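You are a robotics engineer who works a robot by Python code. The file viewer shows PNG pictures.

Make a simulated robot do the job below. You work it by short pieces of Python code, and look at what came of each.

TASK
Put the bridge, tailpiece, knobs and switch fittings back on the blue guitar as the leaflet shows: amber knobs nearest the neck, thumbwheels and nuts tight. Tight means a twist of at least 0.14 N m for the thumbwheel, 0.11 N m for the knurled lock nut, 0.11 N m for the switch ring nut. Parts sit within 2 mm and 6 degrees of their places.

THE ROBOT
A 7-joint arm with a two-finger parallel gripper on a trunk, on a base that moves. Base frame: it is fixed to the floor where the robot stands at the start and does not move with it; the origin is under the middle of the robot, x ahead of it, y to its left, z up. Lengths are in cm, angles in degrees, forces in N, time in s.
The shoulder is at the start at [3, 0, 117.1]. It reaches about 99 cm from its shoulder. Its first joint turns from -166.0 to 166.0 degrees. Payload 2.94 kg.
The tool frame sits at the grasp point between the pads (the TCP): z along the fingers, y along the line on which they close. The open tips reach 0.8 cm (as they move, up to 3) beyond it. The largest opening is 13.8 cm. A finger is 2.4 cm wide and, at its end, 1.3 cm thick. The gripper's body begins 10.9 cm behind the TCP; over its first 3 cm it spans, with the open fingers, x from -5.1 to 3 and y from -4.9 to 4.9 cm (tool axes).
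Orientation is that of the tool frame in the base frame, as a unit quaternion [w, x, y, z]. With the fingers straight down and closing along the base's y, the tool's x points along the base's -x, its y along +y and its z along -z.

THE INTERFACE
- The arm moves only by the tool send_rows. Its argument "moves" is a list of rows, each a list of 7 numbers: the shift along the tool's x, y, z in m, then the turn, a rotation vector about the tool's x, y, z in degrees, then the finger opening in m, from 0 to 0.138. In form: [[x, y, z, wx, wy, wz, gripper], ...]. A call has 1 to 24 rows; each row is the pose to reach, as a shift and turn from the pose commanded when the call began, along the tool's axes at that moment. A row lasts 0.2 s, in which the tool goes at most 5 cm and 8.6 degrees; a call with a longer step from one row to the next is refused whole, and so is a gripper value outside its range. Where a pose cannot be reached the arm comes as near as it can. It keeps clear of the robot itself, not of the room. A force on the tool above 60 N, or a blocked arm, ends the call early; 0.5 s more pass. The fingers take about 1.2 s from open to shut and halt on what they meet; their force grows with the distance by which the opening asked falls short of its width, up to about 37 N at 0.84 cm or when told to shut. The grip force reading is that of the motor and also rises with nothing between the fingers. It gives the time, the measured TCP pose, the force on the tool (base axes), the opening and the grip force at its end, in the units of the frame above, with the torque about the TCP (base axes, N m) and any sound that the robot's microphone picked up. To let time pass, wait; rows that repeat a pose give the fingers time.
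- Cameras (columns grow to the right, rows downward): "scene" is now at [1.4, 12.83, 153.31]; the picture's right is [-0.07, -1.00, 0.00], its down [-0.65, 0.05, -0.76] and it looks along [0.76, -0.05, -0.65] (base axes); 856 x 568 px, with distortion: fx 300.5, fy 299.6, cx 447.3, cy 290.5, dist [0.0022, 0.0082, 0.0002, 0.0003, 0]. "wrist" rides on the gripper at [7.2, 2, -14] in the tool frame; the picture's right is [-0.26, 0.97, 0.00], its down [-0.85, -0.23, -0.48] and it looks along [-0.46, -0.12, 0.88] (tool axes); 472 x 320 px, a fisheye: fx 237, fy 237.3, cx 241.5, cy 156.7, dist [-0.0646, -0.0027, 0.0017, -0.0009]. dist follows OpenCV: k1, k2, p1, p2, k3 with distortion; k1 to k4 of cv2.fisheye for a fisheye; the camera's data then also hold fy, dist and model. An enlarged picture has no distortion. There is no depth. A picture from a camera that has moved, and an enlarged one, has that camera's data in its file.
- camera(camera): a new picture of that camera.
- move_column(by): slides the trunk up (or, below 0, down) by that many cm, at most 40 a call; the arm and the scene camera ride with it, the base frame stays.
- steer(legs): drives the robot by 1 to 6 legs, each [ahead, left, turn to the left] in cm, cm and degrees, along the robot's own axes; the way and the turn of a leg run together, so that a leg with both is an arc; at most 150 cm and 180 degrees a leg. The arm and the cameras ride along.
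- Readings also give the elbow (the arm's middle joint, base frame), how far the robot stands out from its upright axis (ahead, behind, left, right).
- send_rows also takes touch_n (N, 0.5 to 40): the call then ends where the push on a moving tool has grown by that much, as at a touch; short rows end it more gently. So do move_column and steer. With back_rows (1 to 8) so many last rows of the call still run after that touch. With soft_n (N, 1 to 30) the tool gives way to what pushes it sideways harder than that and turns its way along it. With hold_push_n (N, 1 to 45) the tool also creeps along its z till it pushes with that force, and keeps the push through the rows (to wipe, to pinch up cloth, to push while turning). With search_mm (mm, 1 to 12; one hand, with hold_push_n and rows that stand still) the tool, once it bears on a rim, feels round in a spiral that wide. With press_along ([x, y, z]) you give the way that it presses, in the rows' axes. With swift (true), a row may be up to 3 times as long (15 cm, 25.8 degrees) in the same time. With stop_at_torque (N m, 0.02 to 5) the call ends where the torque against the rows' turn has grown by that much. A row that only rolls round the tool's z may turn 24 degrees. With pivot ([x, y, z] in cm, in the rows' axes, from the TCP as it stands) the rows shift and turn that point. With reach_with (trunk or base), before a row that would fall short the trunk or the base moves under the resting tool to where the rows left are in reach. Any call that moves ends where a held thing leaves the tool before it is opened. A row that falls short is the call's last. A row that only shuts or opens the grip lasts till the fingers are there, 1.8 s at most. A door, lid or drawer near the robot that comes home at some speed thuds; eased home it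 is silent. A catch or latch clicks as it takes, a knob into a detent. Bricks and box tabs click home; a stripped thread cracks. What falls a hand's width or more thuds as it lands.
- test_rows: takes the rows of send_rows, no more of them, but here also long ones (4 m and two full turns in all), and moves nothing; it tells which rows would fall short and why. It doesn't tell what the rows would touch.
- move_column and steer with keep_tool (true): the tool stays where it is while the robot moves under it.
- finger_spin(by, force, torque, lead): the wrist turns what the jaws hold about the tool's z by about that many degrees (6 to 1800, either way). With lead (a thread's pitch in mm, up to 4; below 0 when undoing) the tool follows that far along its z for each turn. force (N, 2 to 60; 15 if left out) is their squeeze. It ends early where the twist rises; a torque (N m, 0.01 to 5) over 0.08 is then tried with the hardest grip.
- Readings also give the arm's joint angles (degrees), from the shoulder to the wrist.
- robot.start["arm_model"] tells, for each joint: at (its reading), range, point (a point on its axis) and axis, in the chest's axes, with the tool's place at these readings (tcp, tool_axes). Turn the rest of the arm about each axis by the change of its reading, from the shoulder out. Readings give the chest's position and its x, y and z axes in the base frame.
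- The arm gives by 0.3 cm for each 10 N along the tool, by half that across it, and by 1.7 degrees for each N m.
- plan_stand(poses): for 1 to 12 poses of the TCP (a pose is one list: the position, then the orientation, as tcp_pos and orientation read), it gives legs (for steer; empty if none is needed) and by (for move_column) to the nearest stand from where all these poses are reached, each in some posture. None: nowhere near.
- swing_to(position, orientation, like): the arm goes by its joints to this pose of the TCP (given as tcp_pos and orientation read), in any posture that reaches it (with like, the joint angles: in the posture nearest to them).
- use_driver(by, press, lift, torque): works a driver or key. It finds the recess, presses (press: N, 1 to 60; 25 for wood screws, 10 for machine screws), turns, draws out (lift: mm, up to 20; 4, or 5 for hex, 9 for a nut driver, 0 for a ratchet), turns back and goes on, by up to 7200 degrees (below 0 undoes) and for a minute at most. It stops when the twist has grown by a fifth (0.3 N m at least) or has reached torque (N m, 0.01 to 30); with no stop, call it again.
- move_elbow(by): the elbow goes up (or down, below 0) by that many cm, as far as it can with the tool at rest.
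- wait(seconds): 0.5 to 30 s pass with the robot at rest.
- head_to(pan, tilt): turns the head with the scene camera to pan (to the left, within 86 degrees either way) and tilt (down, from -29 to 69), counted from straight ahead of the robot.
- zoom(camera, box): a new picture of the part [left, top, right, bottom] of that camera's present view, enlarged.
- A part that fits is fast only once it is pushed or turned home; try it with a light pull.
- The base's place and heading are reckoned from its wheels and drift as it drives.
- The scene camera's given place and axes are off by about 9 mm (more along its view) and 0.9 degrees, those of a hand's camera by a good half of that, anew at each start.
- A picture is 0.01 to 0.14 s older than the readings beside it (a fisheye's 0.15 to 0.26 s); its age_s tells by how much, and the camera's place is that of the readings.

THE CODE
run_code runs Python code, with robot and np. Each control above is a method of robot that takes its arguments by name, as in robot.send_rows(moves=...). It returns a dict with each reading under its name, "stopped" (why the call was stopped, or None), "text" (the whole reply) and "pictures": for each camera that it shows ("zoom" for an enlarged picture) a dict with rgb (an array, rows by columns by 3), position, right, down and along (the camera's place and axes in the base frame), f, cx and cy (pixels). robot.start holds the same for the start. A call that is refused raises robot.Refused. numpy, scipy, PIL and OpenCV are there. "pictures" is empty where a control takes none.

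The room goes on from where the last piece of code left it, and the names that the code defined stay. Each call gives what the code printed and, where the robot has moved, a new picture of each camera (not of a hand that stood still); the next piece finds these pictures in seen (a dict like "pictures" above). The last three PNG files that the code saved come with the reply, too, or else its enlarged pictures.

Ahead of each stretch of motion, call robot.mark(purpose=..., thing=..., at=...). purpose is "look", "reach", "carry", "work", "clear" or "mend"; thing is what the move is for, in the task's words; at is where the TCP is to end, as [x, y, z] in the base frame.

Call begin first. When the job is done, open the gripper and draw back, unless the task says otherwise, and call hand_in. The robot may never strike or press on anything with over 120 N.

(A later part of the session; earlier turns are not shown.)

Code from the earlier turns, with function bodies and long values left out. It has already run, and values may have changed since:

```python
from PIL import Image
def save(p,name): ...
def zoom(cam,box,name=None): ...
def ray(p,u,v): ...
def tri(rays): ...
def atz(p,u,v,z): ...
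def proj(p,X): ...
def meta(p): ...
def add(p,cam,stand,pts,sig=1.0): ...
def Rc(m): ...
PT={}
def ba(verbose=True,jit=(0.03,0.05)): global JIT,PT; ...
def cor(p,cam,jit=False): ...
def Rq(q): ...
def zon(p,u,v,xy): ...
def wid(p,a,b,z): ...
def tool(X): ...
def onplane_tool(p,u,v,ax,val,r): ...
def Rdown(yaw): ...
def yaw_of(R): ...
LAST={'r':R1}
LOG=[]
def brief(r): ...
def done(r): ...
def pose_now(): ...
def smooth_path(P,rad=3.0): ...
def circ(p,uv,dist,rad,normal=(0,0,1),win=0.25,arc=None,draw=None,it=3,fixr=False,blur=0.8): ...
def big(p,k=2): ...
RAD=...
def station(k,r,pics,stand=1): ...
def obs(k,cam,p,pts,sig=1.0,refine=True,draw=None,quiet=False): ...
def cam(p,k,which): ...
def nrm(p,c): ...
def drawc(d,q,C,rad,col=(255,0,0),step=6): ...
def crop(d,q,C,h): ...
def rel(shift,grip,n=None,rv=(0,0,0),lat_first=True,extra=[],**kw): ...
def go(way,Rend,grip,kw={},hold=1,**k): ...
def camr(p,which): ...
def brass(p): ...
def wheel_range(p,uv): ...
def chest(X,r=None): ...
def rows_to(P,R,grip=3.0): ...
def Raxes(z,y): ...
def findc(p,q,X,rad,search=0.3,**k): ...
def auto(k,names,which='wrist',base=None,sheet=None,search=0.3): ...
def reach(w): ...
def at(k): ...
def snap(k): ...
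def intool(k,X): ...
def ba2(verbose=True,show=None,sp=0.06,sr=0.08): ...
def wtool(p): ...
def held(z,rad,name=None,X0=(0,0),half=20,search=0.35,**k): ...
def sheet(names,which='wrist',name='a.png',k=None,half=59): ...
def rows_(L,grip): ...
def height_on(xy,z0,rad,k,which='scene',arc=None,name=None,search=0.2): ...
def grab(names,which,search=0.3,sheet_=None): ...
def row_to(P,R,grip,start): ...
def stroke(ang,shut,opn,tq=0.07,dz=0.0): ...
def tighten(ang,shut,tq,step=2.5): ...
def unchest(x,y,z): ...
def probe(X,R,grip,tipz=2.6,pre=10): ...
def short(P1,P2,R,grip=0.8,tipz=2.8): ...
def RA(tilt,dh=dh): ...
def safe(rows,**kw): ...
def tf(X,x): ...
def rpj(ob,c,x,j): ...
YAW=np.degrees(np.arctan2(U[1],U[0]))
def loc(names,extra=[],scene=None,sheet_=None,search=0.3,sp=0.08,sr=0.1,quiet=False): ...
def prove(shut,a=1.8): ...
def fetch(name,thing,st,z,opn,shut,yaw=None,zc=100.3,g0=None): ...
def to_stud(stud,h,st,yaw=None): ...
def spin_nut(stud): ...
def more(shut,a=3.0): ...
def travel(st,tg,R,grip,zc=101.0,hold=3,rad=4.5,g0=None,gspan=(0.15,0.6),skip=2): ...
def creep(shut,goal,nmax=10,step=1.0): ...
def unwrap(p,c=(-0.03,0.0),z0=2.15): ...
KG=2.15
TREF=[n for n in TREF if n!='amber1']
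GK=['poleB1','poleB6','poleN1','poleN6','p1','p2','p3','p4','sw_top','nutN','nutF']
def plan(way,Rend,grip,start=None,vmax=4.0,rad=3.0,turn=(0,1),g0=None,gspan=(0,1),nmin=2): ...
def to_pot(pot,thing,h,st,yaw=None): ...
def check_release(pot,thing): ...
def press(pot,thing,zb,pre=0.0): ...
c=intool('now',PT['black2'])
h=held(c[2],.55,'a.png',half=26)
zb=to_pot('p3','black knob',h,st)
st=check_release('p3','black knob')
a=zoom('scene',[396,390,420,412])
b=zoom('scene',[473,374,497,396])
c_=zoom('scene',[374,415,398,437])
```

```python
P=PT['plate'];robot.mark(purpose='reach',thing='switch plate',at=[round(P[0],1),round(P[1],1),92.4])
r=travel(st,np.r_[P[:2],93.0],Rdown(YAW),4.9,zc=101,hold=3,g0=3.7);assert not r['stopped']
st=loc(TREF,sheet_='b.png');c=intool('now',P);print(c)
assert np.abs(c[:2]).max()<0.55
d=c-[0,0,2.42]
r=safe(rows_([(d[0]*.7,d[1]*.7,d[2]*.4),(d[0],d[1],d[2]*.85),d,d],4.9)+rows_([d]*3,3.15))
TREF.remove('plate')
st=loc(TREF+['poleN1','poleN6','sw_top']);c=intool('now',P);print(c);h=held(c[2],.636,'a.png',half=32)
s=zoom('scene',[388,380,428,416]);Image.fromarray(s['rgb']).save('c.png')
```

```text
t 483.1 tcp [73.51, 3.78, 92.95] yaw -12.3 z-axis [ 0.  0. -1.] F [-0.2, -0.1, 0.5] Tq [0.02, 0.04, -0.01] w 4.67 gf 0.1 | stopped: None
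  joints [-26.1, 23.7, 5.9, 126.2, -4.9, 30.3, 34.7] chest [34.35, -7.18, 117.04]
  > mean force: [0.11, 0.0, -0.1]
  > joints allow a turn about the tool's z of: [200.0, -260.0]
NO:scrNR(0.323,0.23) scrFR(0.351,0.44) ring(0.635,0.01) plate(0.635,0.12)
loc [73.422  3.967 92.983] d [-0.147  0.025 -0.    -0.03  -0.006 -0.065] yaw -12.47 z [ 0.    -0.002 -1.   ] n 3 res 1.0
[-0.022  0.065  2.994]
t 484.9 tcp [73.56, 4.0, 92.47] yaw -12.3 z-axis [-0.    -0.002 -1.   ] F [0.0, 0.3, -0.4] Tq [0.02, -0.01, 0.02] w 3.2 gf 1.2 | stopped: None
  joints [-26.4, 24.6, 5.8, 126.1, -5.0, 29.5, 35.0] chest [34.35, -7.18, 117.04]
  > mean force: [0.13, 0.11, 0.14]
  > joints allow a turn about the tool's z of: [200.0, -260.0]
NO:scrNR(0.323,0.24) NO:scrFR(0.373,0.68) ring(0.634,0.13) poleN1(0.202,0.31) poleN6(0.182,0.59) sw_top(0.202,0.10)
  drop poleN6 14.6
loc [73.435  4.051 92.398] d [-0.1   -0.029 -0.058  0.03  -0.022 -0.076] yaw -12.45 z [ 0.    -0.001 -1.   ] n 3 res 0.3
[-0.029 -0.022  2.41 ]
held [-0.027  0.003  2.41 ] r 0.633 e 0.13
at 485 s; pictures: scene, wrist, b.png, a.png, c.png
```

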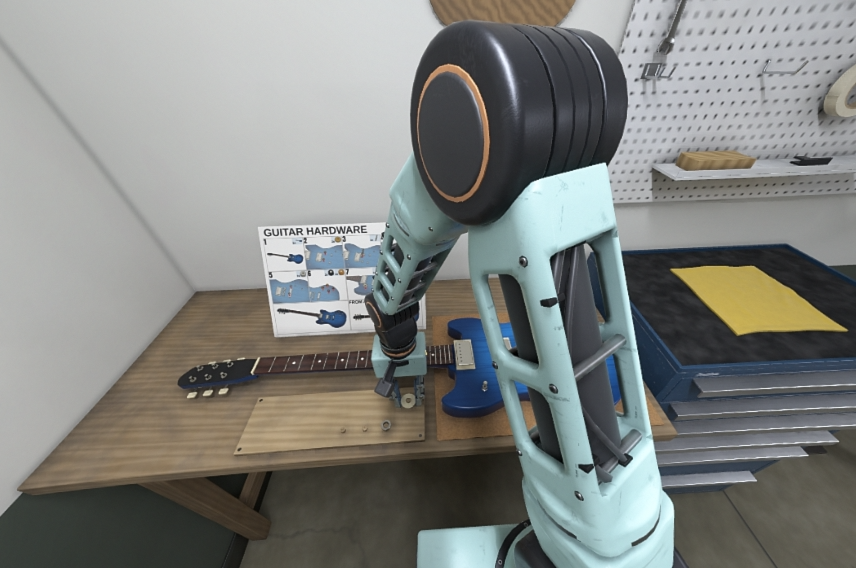

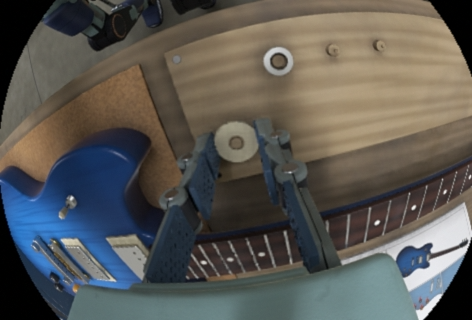

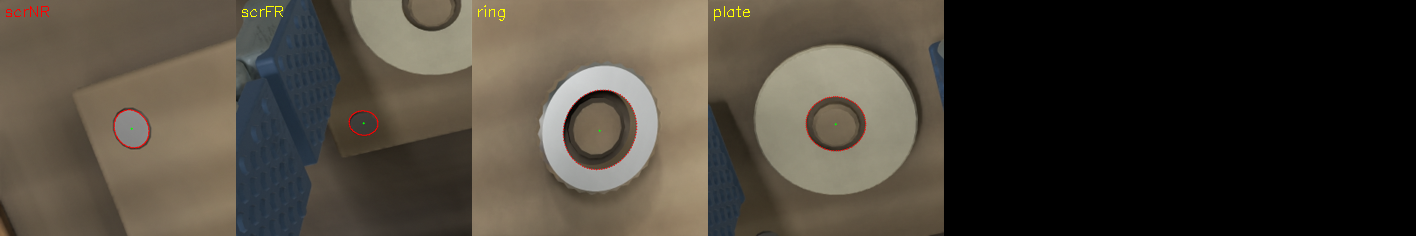

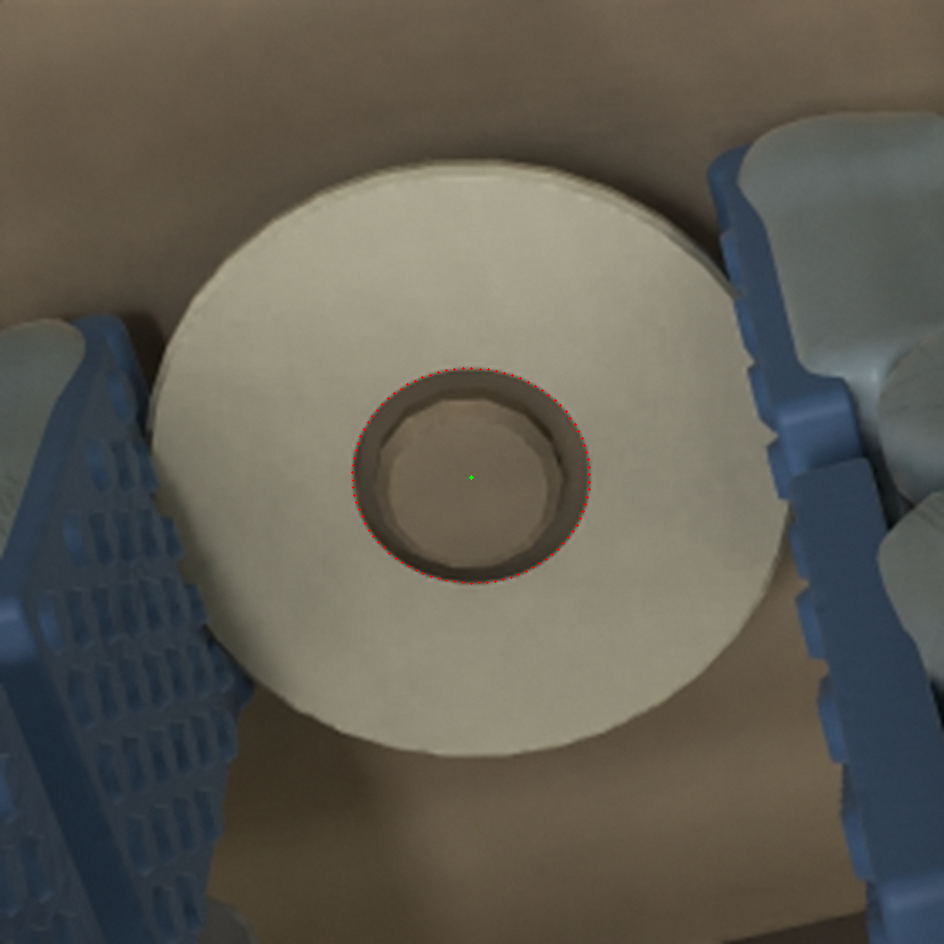

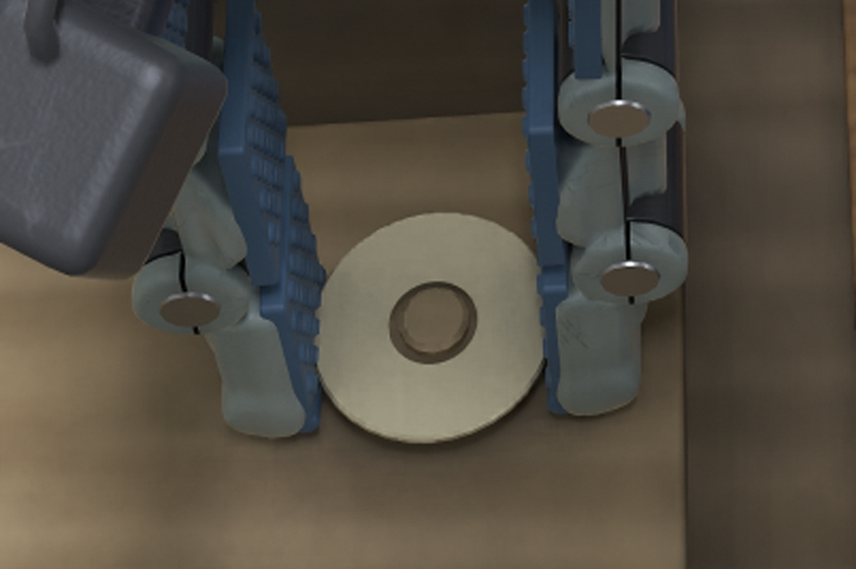

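```python
PG=3.15
S=PT['sw_top'];robot.mark(purpose='carry',thing='switch plate',at=[round(S[0],1),round(S[1],1),95.9])
r=done(robot.send_rows(moves=rows_([(0,0,-z) for z in (.1,.3,.5,.6)],PG)))
print(r['grip_force'])
st=loc(TREF+['poleN1','sw_top']);h1=held(h[2],.636,'a.png',X0=h[:2],half=32)
s=zoom('scene',[388,380,428,416]);Image.fromarray(s['rgb']).save('c.png')
```

```text
t 485.8 tcp [73.42, 3.98, 93.01] yaw -12.3 z-axis [ 0.002 -0.    -1.   ] F [-0.5, 0.0, -0.5] Tq [-0.03, 0.0, 0.01] w 3.2 gf 1.2 | stopped: None
  joints [-26.3, 23.8, 5.9, 126.1, -4.8, 30.3, 34.8] chest [34.33, -7.19, 117.04]
  > joints allow a turn about the tool's z of: [200.0, -260.0]
1.2
NO:scrNR(0.326,0.23) scrFR(0.340,0.49) ring(0.641,0.01) poleN1(0.205,0.32) NO:sw_top(0.197,1.05)
loc [73.44   4.052 92.707] d [-0.041  0.038 -0.264 -0.03   0.055 -0.098] yaw -12.47 z [ 0.    -0.002 -1.   ] n 3 res 1.8
held [-0.028  0.003  2.41 ] r 0.633 e 0.12
at 486 s; pictures: scene, wrist, a.png, c.png
```

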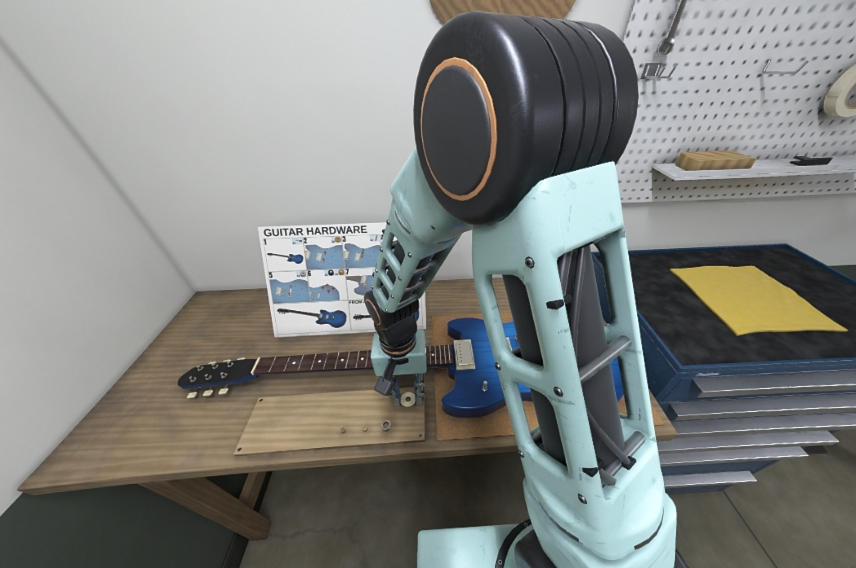

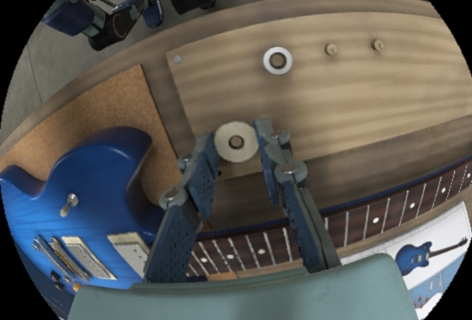

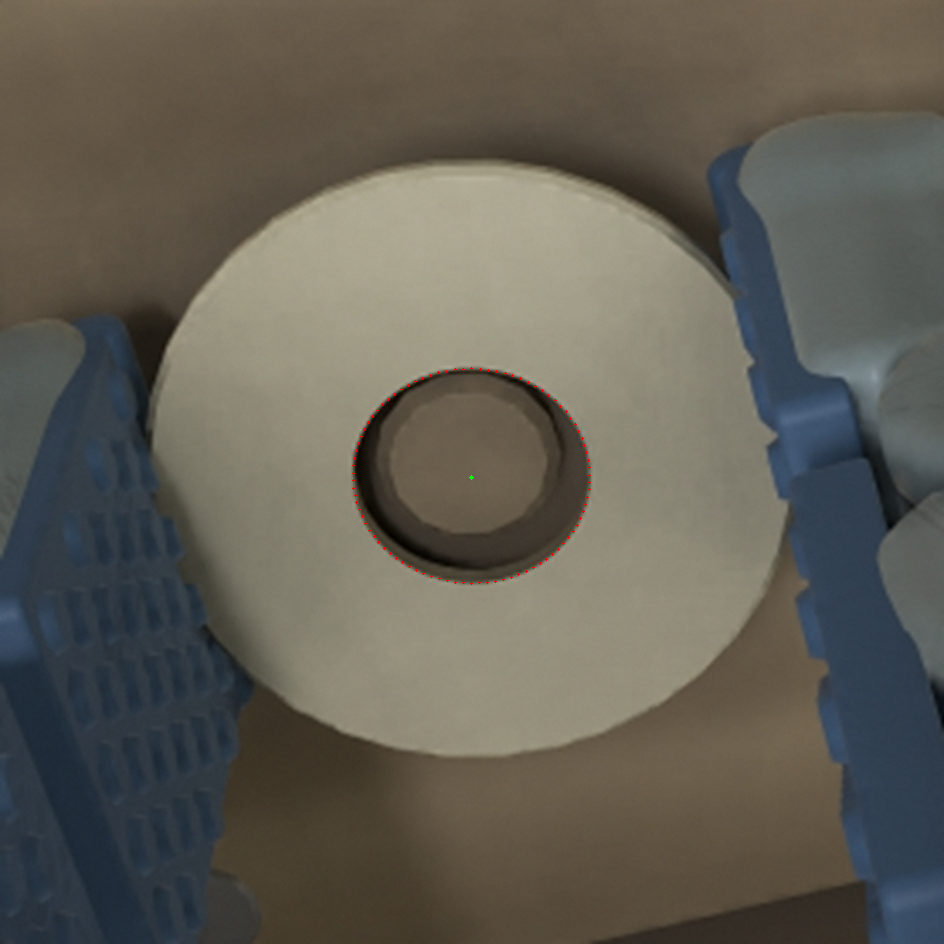

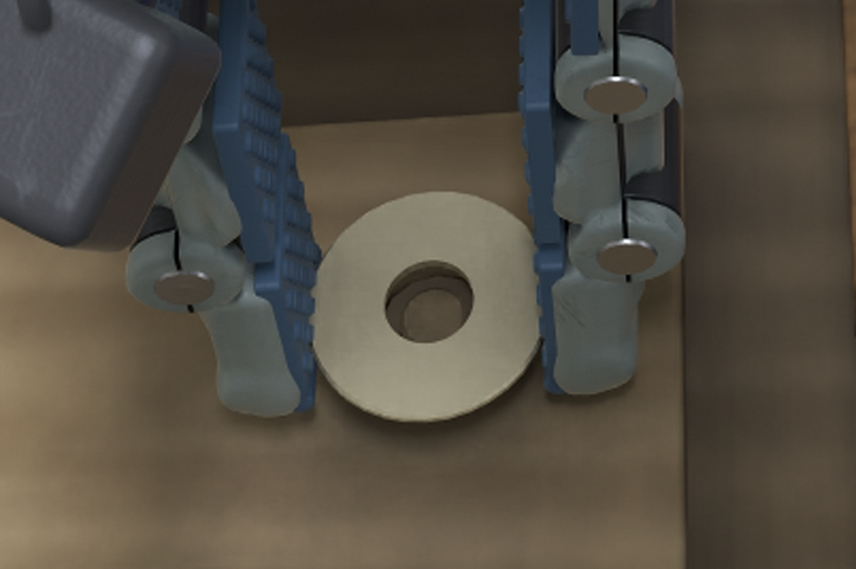

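```python
st=(np.array([73.42,4.05,92.99]),st[1]);RT=Rdown(YAW)
tg=S+[0,0,0.6+0.17]-RT.apply(h)
r=travel(st,tg,RT,PG,zc=100.0);assert not r['stopped']
GS=['poleB1','poleB6','poleN1','poleN6','nutN','nutF','k1','k3','k4']
st=loc(GS+['ring','scrFR','scrNR'],sheet_='b.png');h2=held(h[2],.636,'a.png',X0=h[:2],half=32)
SB=np.r_[S[:2],93.5]
print(intool('now',S),intool('now',SB))
s=zoom('scene',[465,362,505,398]);Image.fromarray(s['rgb']).save('c.png')
```

```text
t 488.5 tcp [69.96, -12.72, 98.61] yaw -12.6 z-axis [ 0.  0. -1.] F [-0.1, 0.3, 0.1] Tq [0.02, -0.02, 0.01] w 3.2 gf 1.3 | stopped: None
  joints [-5.9, 9.8, -1.0, 133.8, 0.3, 36.3, 3.8] chest [34.34, -7.18, 117.04]
  > mean force: [-0.3, 0.07, -0.28]
  > joints allow a turn about the tool's z of: [230.0, -240.0]
NO:poleB1(0.190,0.70) poleB6(0.197,0.17) NO:poleN1(0.216,0.70) NO:poleN6(0.211,0.63) nutN(0.335,0.09) NO:nutF(0.309,0.91) NO:k1(0.525,0.63) k3(0.558,0.25) k4(0.559,0.34) ring(0.634,0.06) scrFR(0.358,0.09) scrNR(0.358,0.10)
loc [ 69.802 -12.602  98.592] d [-0.138  0.052 -0.001  0.006 -0.025 -0.088] yaw -12.78 z [ 0.  0. -1.] n 7 res 0.5
held [-0.028  0.002  2.41 ] r 0.633 e 0.13
[-0.054  0.043  3.195] [-0.054  0.042  5.092]
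at 489 s; pictures: scene, wrist, b.png, a.png, c.png
```

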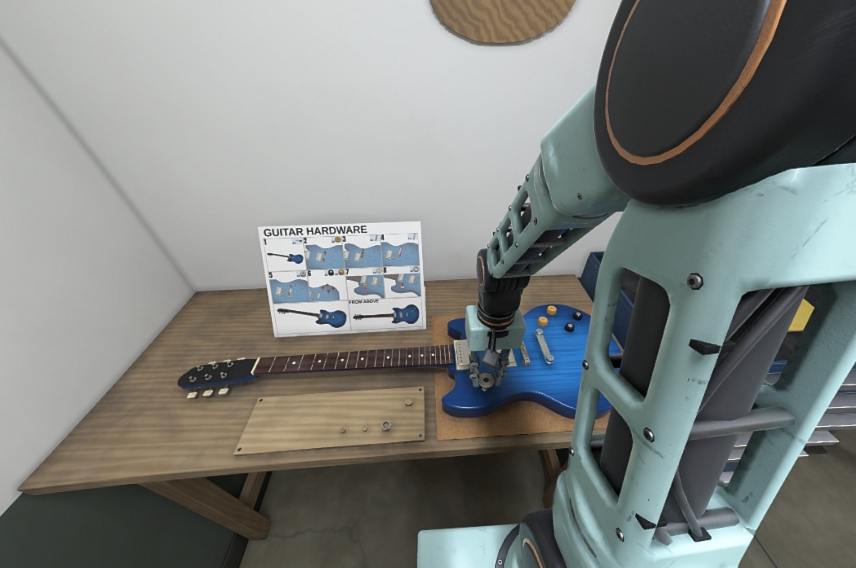

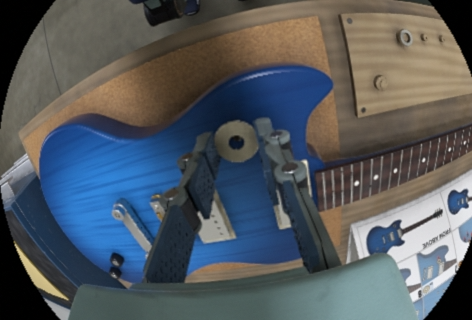

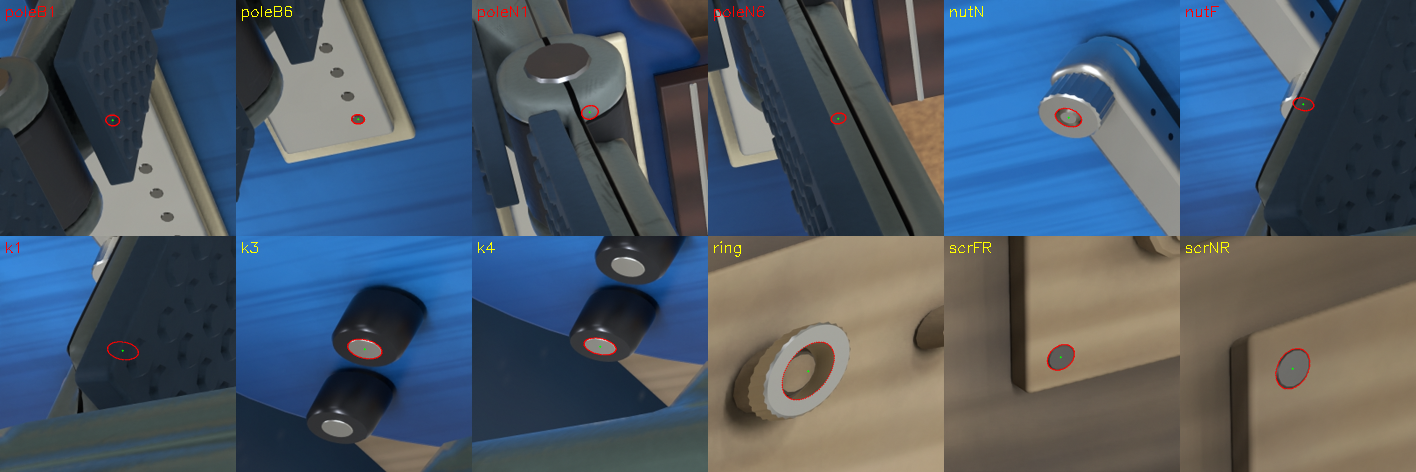

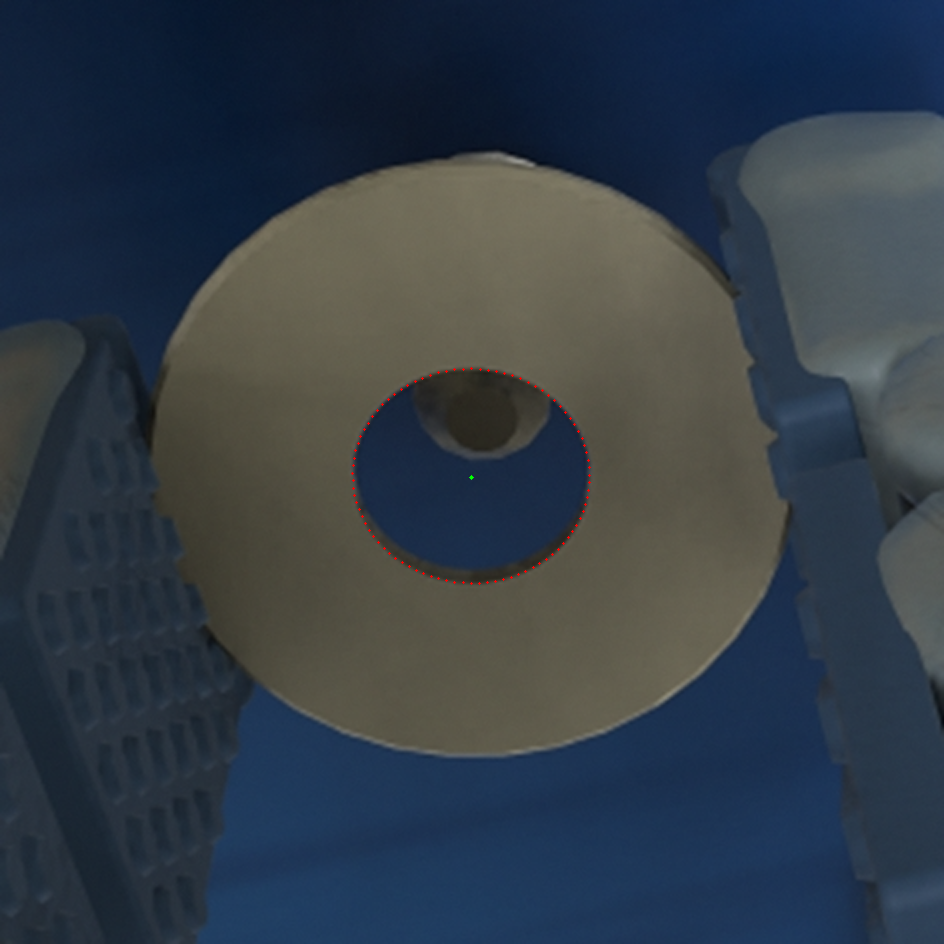

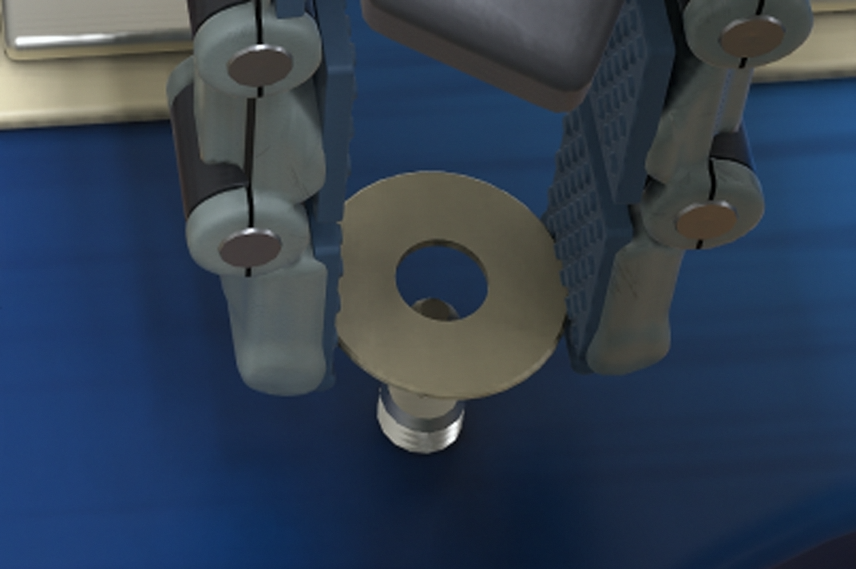

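```python
d=intool('now',SB)-h2
r=safe(rows_([(d[0],d[1],z) for z in (.2,.6,1.1,1.6,2.0,2.2,2.25,2.25,2.25)],PG))
GS=['poleB1','poleB6','poleN1','poleN6','nutN','k3','k4','ring','scrFR','scrNR','sw_top']
st=loc(GS,sheet_='b.png');h2=held(h[2],.636,'a.png',X0=h[:2],half=32)
print(intool('now',S),intool('now',SB))
s=zoom('scene',[465,362,505,398]);Image.fromarray(s['rgb']).save('c.png')
```

```text
t 490.4 tcp [69.92, -12.61, 96.27] yaw -12.6 z-axis [ 0.  0. -1.] F [-0.4, 0.2, -0.2] Tq [0.02, -0.01, 0.0] w 3.2 gf 1.5 | stopped: None
  joints [-5.9, 13.1, -1.0, 134.7, 0.5, 32.2, 3.7] chest [34.35, -7.19, 117.04]
  > mean force: [-0.02, 0.36, -0.45]
  > joints allow a turn about the tool's z of: [230.0, -240.0]
poleB1(0.184,0.53) poleB6(0.196,0.18) NO:poleN1(0.165,0.65) NO:poleN6(0.191,0.85) nutN(0.334,0.10) k3(0.557,0.26) k4(0.559,0.40) ring(0.630,0.04) scrFR(0.356,0.10) scrNR(0.357,0.20) sw_top(0.199,0.17)
  drop poleB1 31.7
loc [ 69.843 -12.496  96.377] d [-0.043  0.141  0.1    0.008 -0.014 -0.078] yaw -12.77 z [ 0.001  0.    -1.   ] n 8 res 0.4
held [-0.029  0.002  2.41 ] r 0.633 e 0.26
[-0.037 -0.069  0.979] [-0.035 -0.07   2.877]
at 490 s; pictures: scene, wrist, b.png, a.png, c.png
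```

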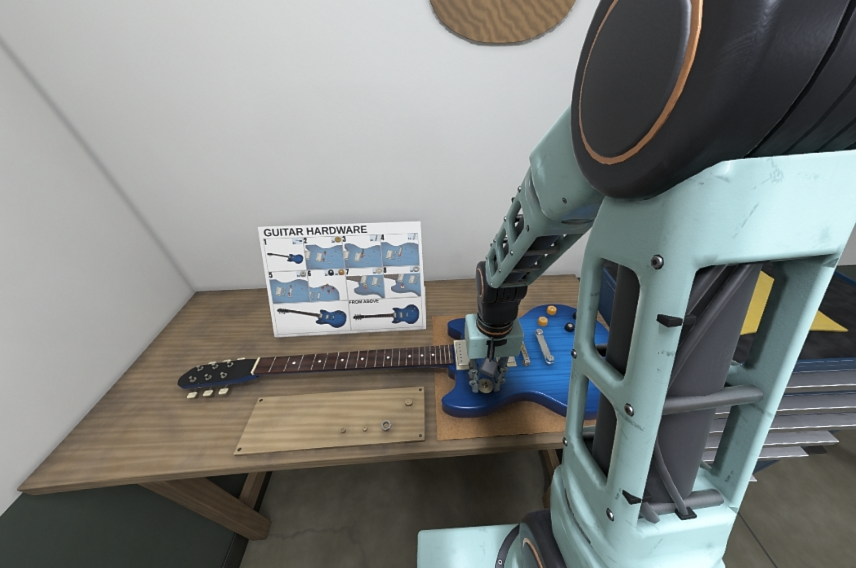

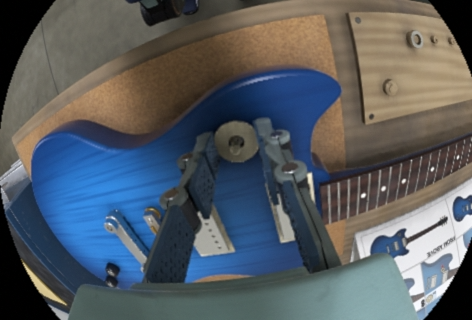

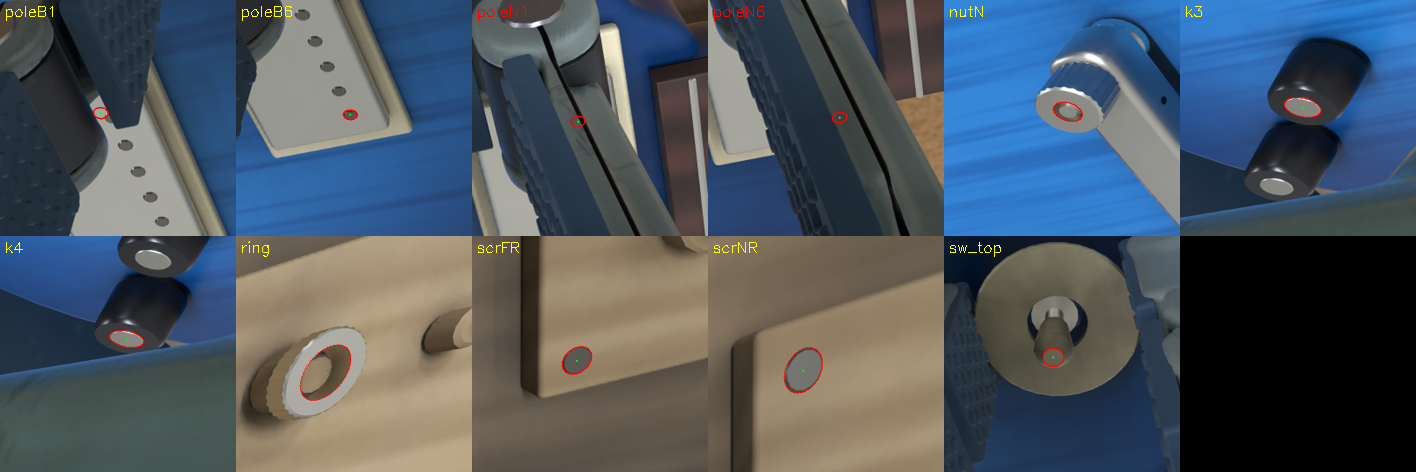

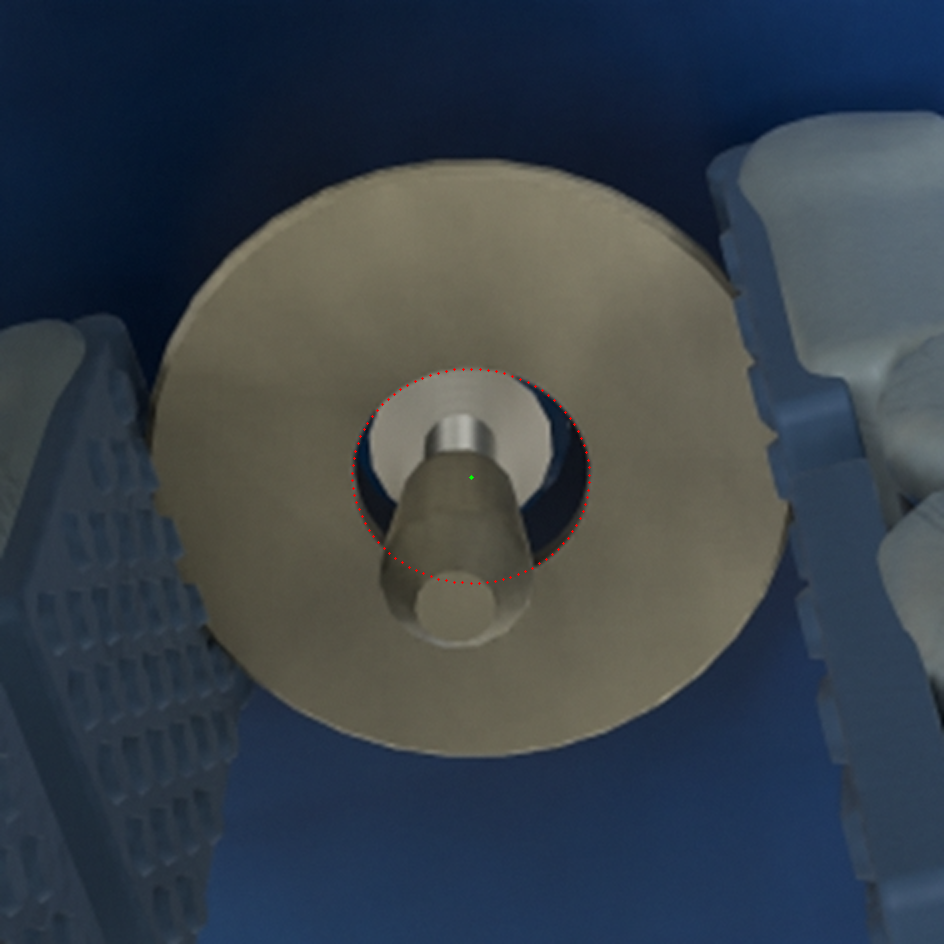

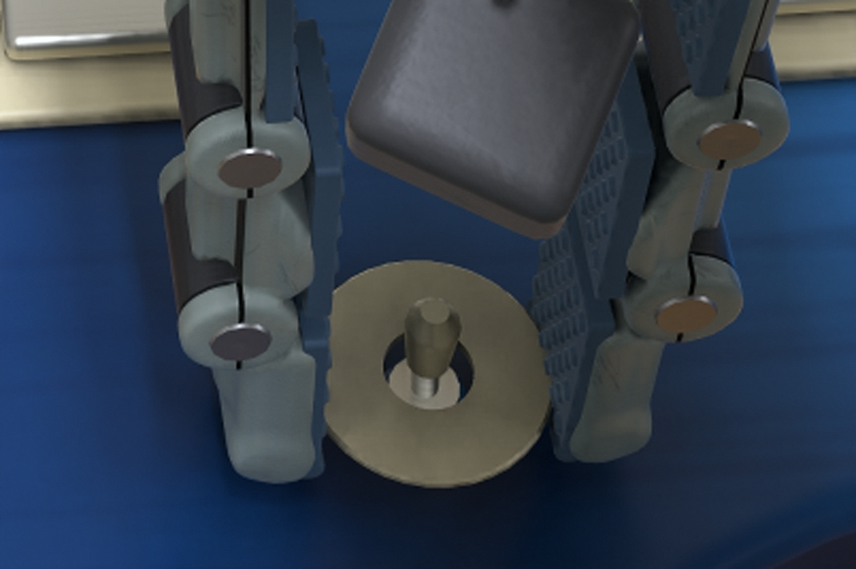

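```python
d=intool('now',SB)-h2
r=safe(rows_([(d[0],d[1],z) for z in (.08,.18,.28,.38,.47,.55,.55,.55)],PG),touch_n=2.5)
GS=['poleB6','poleB4','nutN','k3','k4','ring','scrFR','scrNR','sw_top'];GS.remove('poleB4')
st=loc(GS);h3=held(h[2],.636,'a.png',X0=h[:2],half=32)
print(intool('now',S),intool('now',SB))
s=zoom('scene',[465,366,505,402]);Image.fromarray(s['rgb']).save('c.png')
```

```text
t 492.2 tcp [70.02, -12.67, 95.85] yaw -12.6 z-axis [ 0.  0. -1.] F [0.9, -0.7, -0.2] Tq [0.0, 0.0, 0.02] w 3.2 gf 1.9 | stopped: None
  joints [-5.8, 14.0, -1.0, 134.9, 0.5, 31.1, 3.7] chest [34.35, -7.18, 117.04]
  > mean force: [0.07, 0.61, -0.05]
  > joints allow a turn about the tool's z of: [230.0, -240.0]
poleB6(0.196,0.18) nutN(0.333,0.09) k3(0.554,0.32) k4(0.544,0.33) ring(0.632,0.05) scrFR(0.357,0.18) scrNR(0.357,0.20) sw_top(0.198,0.16)
loc [ 69.817 -12.595  95.793] d [-0.131  0.081  0.016 -0.045 -0.028 -0.062] yaw -12.78 z [-0.  0. -1.] n 8 res 0.7
held [-0.03   0.003  2.41 ] r 0.632 e 0.42
[-0.04   0.034  0.395] [-0.041  0.033  2.293]
at 492 s; pictures: scene, wrist, a.png, c.png
```

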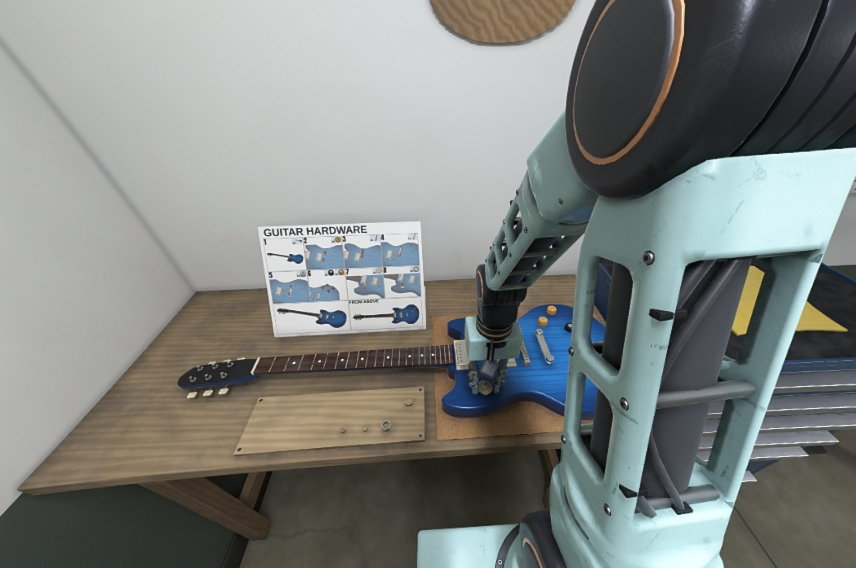

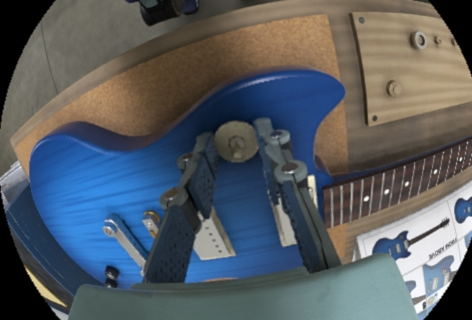

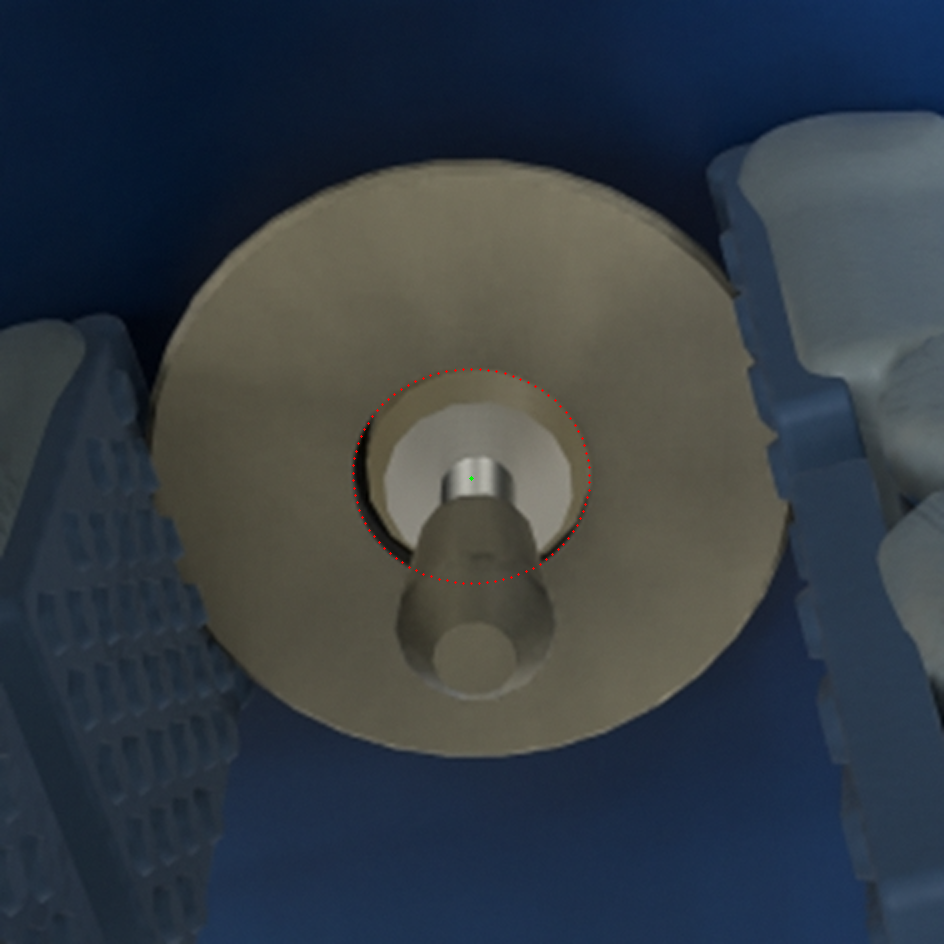

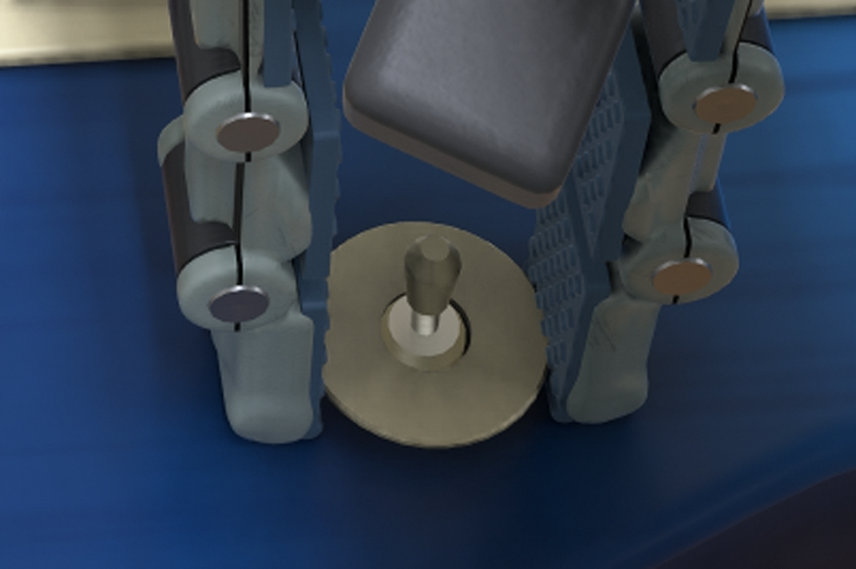

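```python
robot.mark(purpose='clear',thing='switch plate',at=[69.9,-12.6,95.9])
r=done(robot.send_rows(moves=rows_([(0,0,0),(0,0,-.05),(0,0,-.05),(0,0,-.05)],4.2)))
st=loc(GS)
def ring_z(xy,z0,rad,name=None,half=32,which='wrist',search=0.3,arc=None):
    full=robot.camera(camera=which)['pictures'][which];X=np.array([xy[0],xy[1],z0]);uv=proj(cam(full,'now',which),X)
    p=zoom(which,[uv[0]-half,uv[1]-half,uv[0]+half,uv[1]+half]);q=cam(p,'now',which);d=big(p,2)
    c,r_,e=findc(p,q,X,rad,search=search,draw=d,arc=arc)
    if name: Image.fromarray(d).save(name)
    z=zon(q,c[0]+.4,c[1]+.4,xy);print(which,'top z',z,'r %.3f e %.2f'%(r_,e));return z[0]
ring_z(S,92.95,1.72,'a.png')
s=zoom('scene',[465,368,505,404]);Image.fromarray(s['rgb']).save('c.png')
```

```text
t 493.8 tcp [70.02, -12.67, 95.85] yaw -12.6 z-axis [ 0.  0. -1.] F [-0.5, -0.4, -0.6] Tq [-0.01, 0.03, 0.0] w 4.16 gf 0.1 | stopped: None
  joints [-5.8, 14.0, -1.0, 134.9, 0.5, 31.1, 3.7] chest [34.35, -7.18, 117.04]
  > mean force: [-0.16, 0.12, -0.09]
  > joints allow a turn about the tool's z of: [230.0, -240.0]
poleB6(0.196,0.18) nutN(0.332,0.09) k3(0.554,0.27) k4(0.557,0.48) ring(0.632,0.05) scrFR(0.357,0.17) scrNR(0.357,0.20) sw_top(0.197,0.16)
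loc [ 69.817 -12.597  95.799] d [-0.126  0.079  0.022 -0.044 -0.031 -0.064] yaw -12.78 z [ 0.  0. -1.] n 8 res 0.8
wrist top z (np.float64(92.824), np.float64(0.03)) r 1.745 e 0.47
at 494 s; pictures: scene, wrist, a.png, c.png
```

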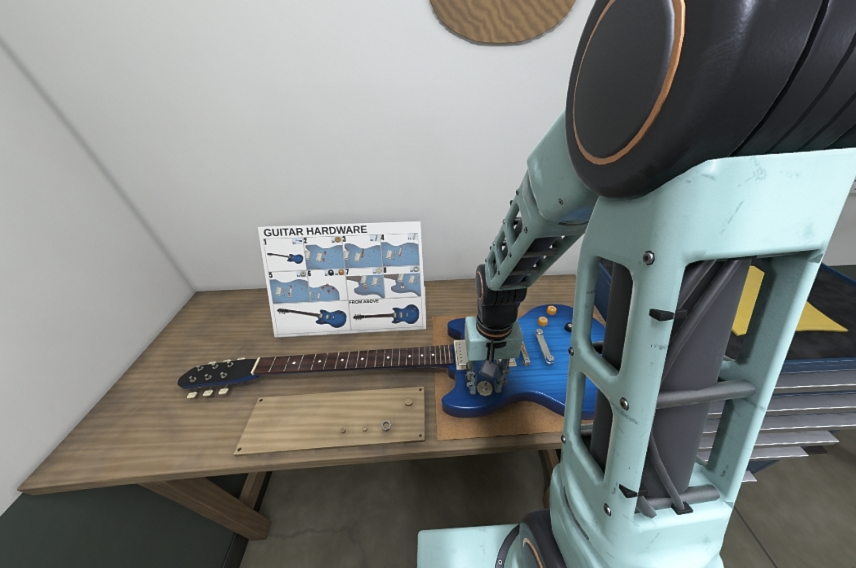

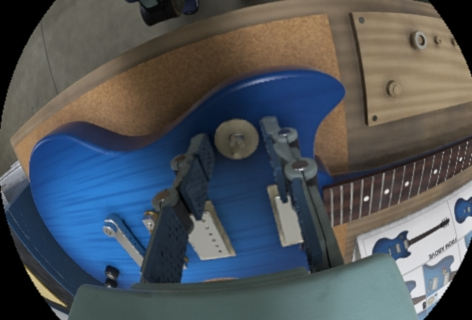

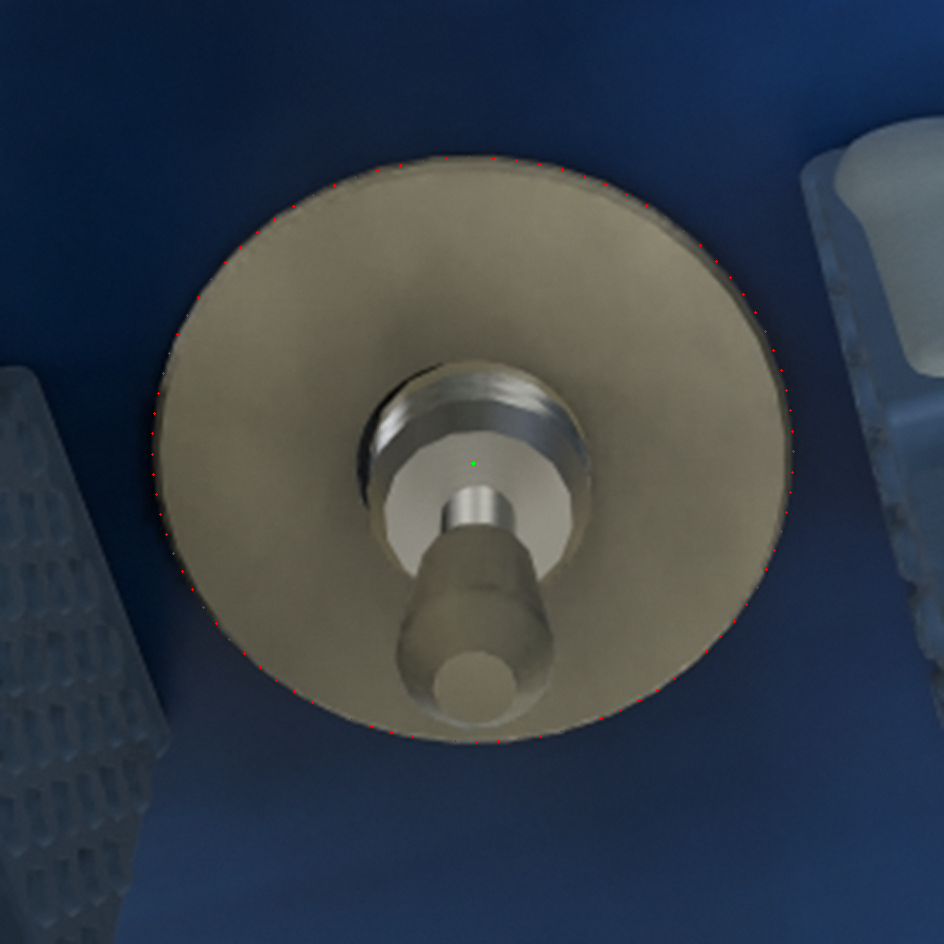

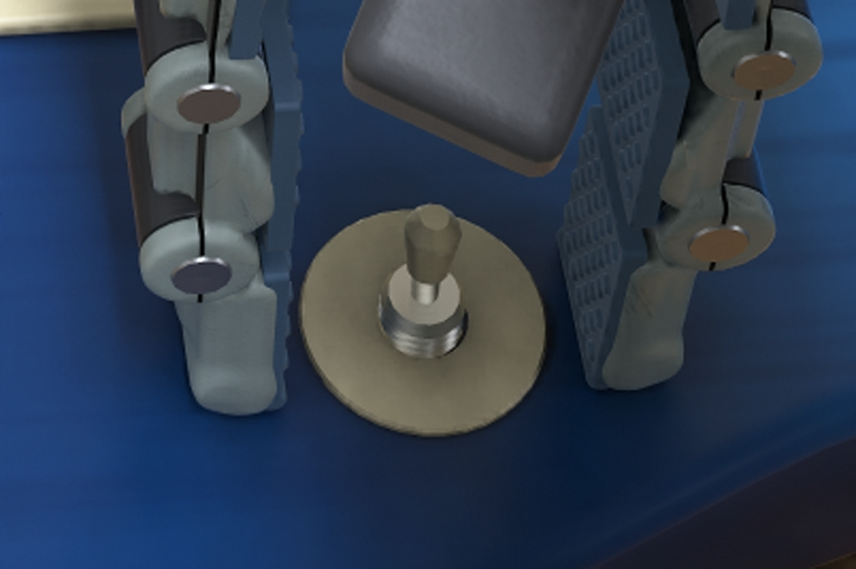

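```python
for l in LOG:
    if 'stroke' in l['text'] or 'rolled' in l['text']: print([x for x in l['text'].split('\n') if 'stroke' in x or 'rolled' in x or 'tcp_pos' in x or 'time' in x or 'joint angles' in x])
P=PT['ring'];robot.mark(purpose='reach',thing='switch ring nut',at=[round(P[0],1),round(P[1],1),92.8])
way=[[st[0][0],st[0][1],101.0],[P[0],P[1],101.0],np.r_[P[:2],93.5]]
rw=plan(way,None,3.3,start=st,rad=2.5,vmax=4.8);print((st[0]+st[1].apply(rw[:,:3]*100)).round(2)[:7])
r=travel(st,np.r_[P[:2],93.5],Rdown(0),3.3,zc=101.0,hold=3,rad=2.5,g0=4.2,gspan=(0.3,0.6));assert not r['stopped']
st=loc(TREF+['sw_top','poleN1'],sheet_='b.png');c=intool('now',P);print(c)
assert np.abs(c[:2]).max()<0.5
d=c-[0,0,2.33];RG=1.8
r=safe(rows_([(d[0]*.7,d[1]*.7,d[2]*.4),(d[0],d[1],d[2]*.85),d,d],3.3)+rows_([d]*3,RG))
TREF.remove('ring');GS.remove('ring')
st=loc(TREF+['poleN1','sw_top']);c=intool('now',P);print(c);h=held(c[2],.636,'a.png',half=26)
s=zoom('scene',[366,405,406,441]);Image.fromarray(s['rgb']).save('c.png')
```

```text
['time_s: 43.2', 'tcp_pos: [73.47, -23.87, 96.23]', 'joint angles: [-3.3, 22.1, -16.9, 122.0, 9.5, 37.0, 24.9]', 'fingers rolled: 360.0', 'strokes: 4']
['time_s: 72.2', 'tcp_pos: [73.5, -23.87, 96.24]', 'joint angles: [-2.2, 22.0, -15.3, 122.0, 8.0, 36.8, 26.6]', 'fingers rolled: 720.0', 'strokes: 6']
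['time_s: 189.7', 'tcp_pos: [80.48, -26.1, 96.11]', 'joint angles: [-0.7, 30.2, -12.8, 107.7, 9.3, 43.2, 27.5]', 'fingers rolled: 1080.0', 'strokes: 8']
['time_s: 312.2', 'tcp_pos: [71.78, -29.56, 97.46]', 'joint angles: [-12.5, 24.9, -36.6, 120.0, 22.1, 41.7, 80.1]', 'fingers rolled: 1432.0', 'strokes: 10']
['time_s: 394.8', 'tcp_pos: [79.97, -31.3, 97.44]', 'joint angles: [-3.0, 32.8, -23.9, 102.9, 16.6, 48.8, 62.1]', 'fingers rolled: 1447.0', 'strokes: 10']
[[ 69.82 -12.6   96.45]
 [ 69.82 -12.6   98.24]
 [ 69.79 -11.63 100.64]
 [ 69.69  -8.3  101.  ]
 [ 69.58  -4.44 101.  ]
 [ 69.46  -0.36 101.  ]
 [ 69.35   3.73 101.  ]]
t 496.9 tcp [69.29, 9.39, 93.58] yaw 0.1 z-axis [ 0.002  0.002 -1.   ] F [-1.2, 0.1, -0.1] Tq [-0.01, 0.01, 0.0] w 3.26 gf 0.1 | stopped: None
  joints [-30.9, 21.3, 12.2, 129.5, -8.7, 29.8, 36.3] chest [34.35, -7.18, 117.04]
  > mean force: [-0.07, 0.21, -0.05]
  > joints allow a turn about the tool's z of: [200.0, -260.0]
scrNR(0.356,0.22) NO:scrFR(0.358,1.10) scrFL(0.357,0.27) ring(0.628,0.12) sw_top(0.199,0.07) poleN1(0.202,0.43)
loc [69.143  9.564 93.581] d [-0.105  0.105  0.059  0.026 -0.011 -0.089] yaw -0.08 z [ 0.001  0.002 -1.   ] n 5 res 0.4
[-0.03   0.009  3.142]
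t 498.7 tcp [69.22, 9.49, 92.8] yaw 0.1 z-axis [ 0.002  0.002 -1.   ] F [0.7, 0.0, -0.2] Tq [0.01, 0.0, -0.01] w 2.05 gf 7.0 | stopped: None
  joints [-31.3, 22.4, 11.8, 129.6, -9.2, 28.6, 36.7] chest [34.35, -7.18, 117.04]
  > mean force: [0.04, -0.04, 0.24]
  > joints allow a turn about the tool's z of: [200.0, -260.0]
scrNR(0.357,0.24) scrFR(0.370,0.40) scrFL(0.359,0.31) poleN1(0.202,0.42) sw_top(0.199,0.06)
loc [69.185  9.554 92.809] d [-0.004  0.024  0.035  0.005 -0.089 -0.095] yaw -0.08 z [ 0.002  0.003 -1.   ] n 5 res 1.9
[0.013 0.02  2.37 ]
held [0.018 0.005 2.37 ] r 0.632 e 0.12
at 499 s; pictures: scene, wrist, b.png, a.png, c.png
```

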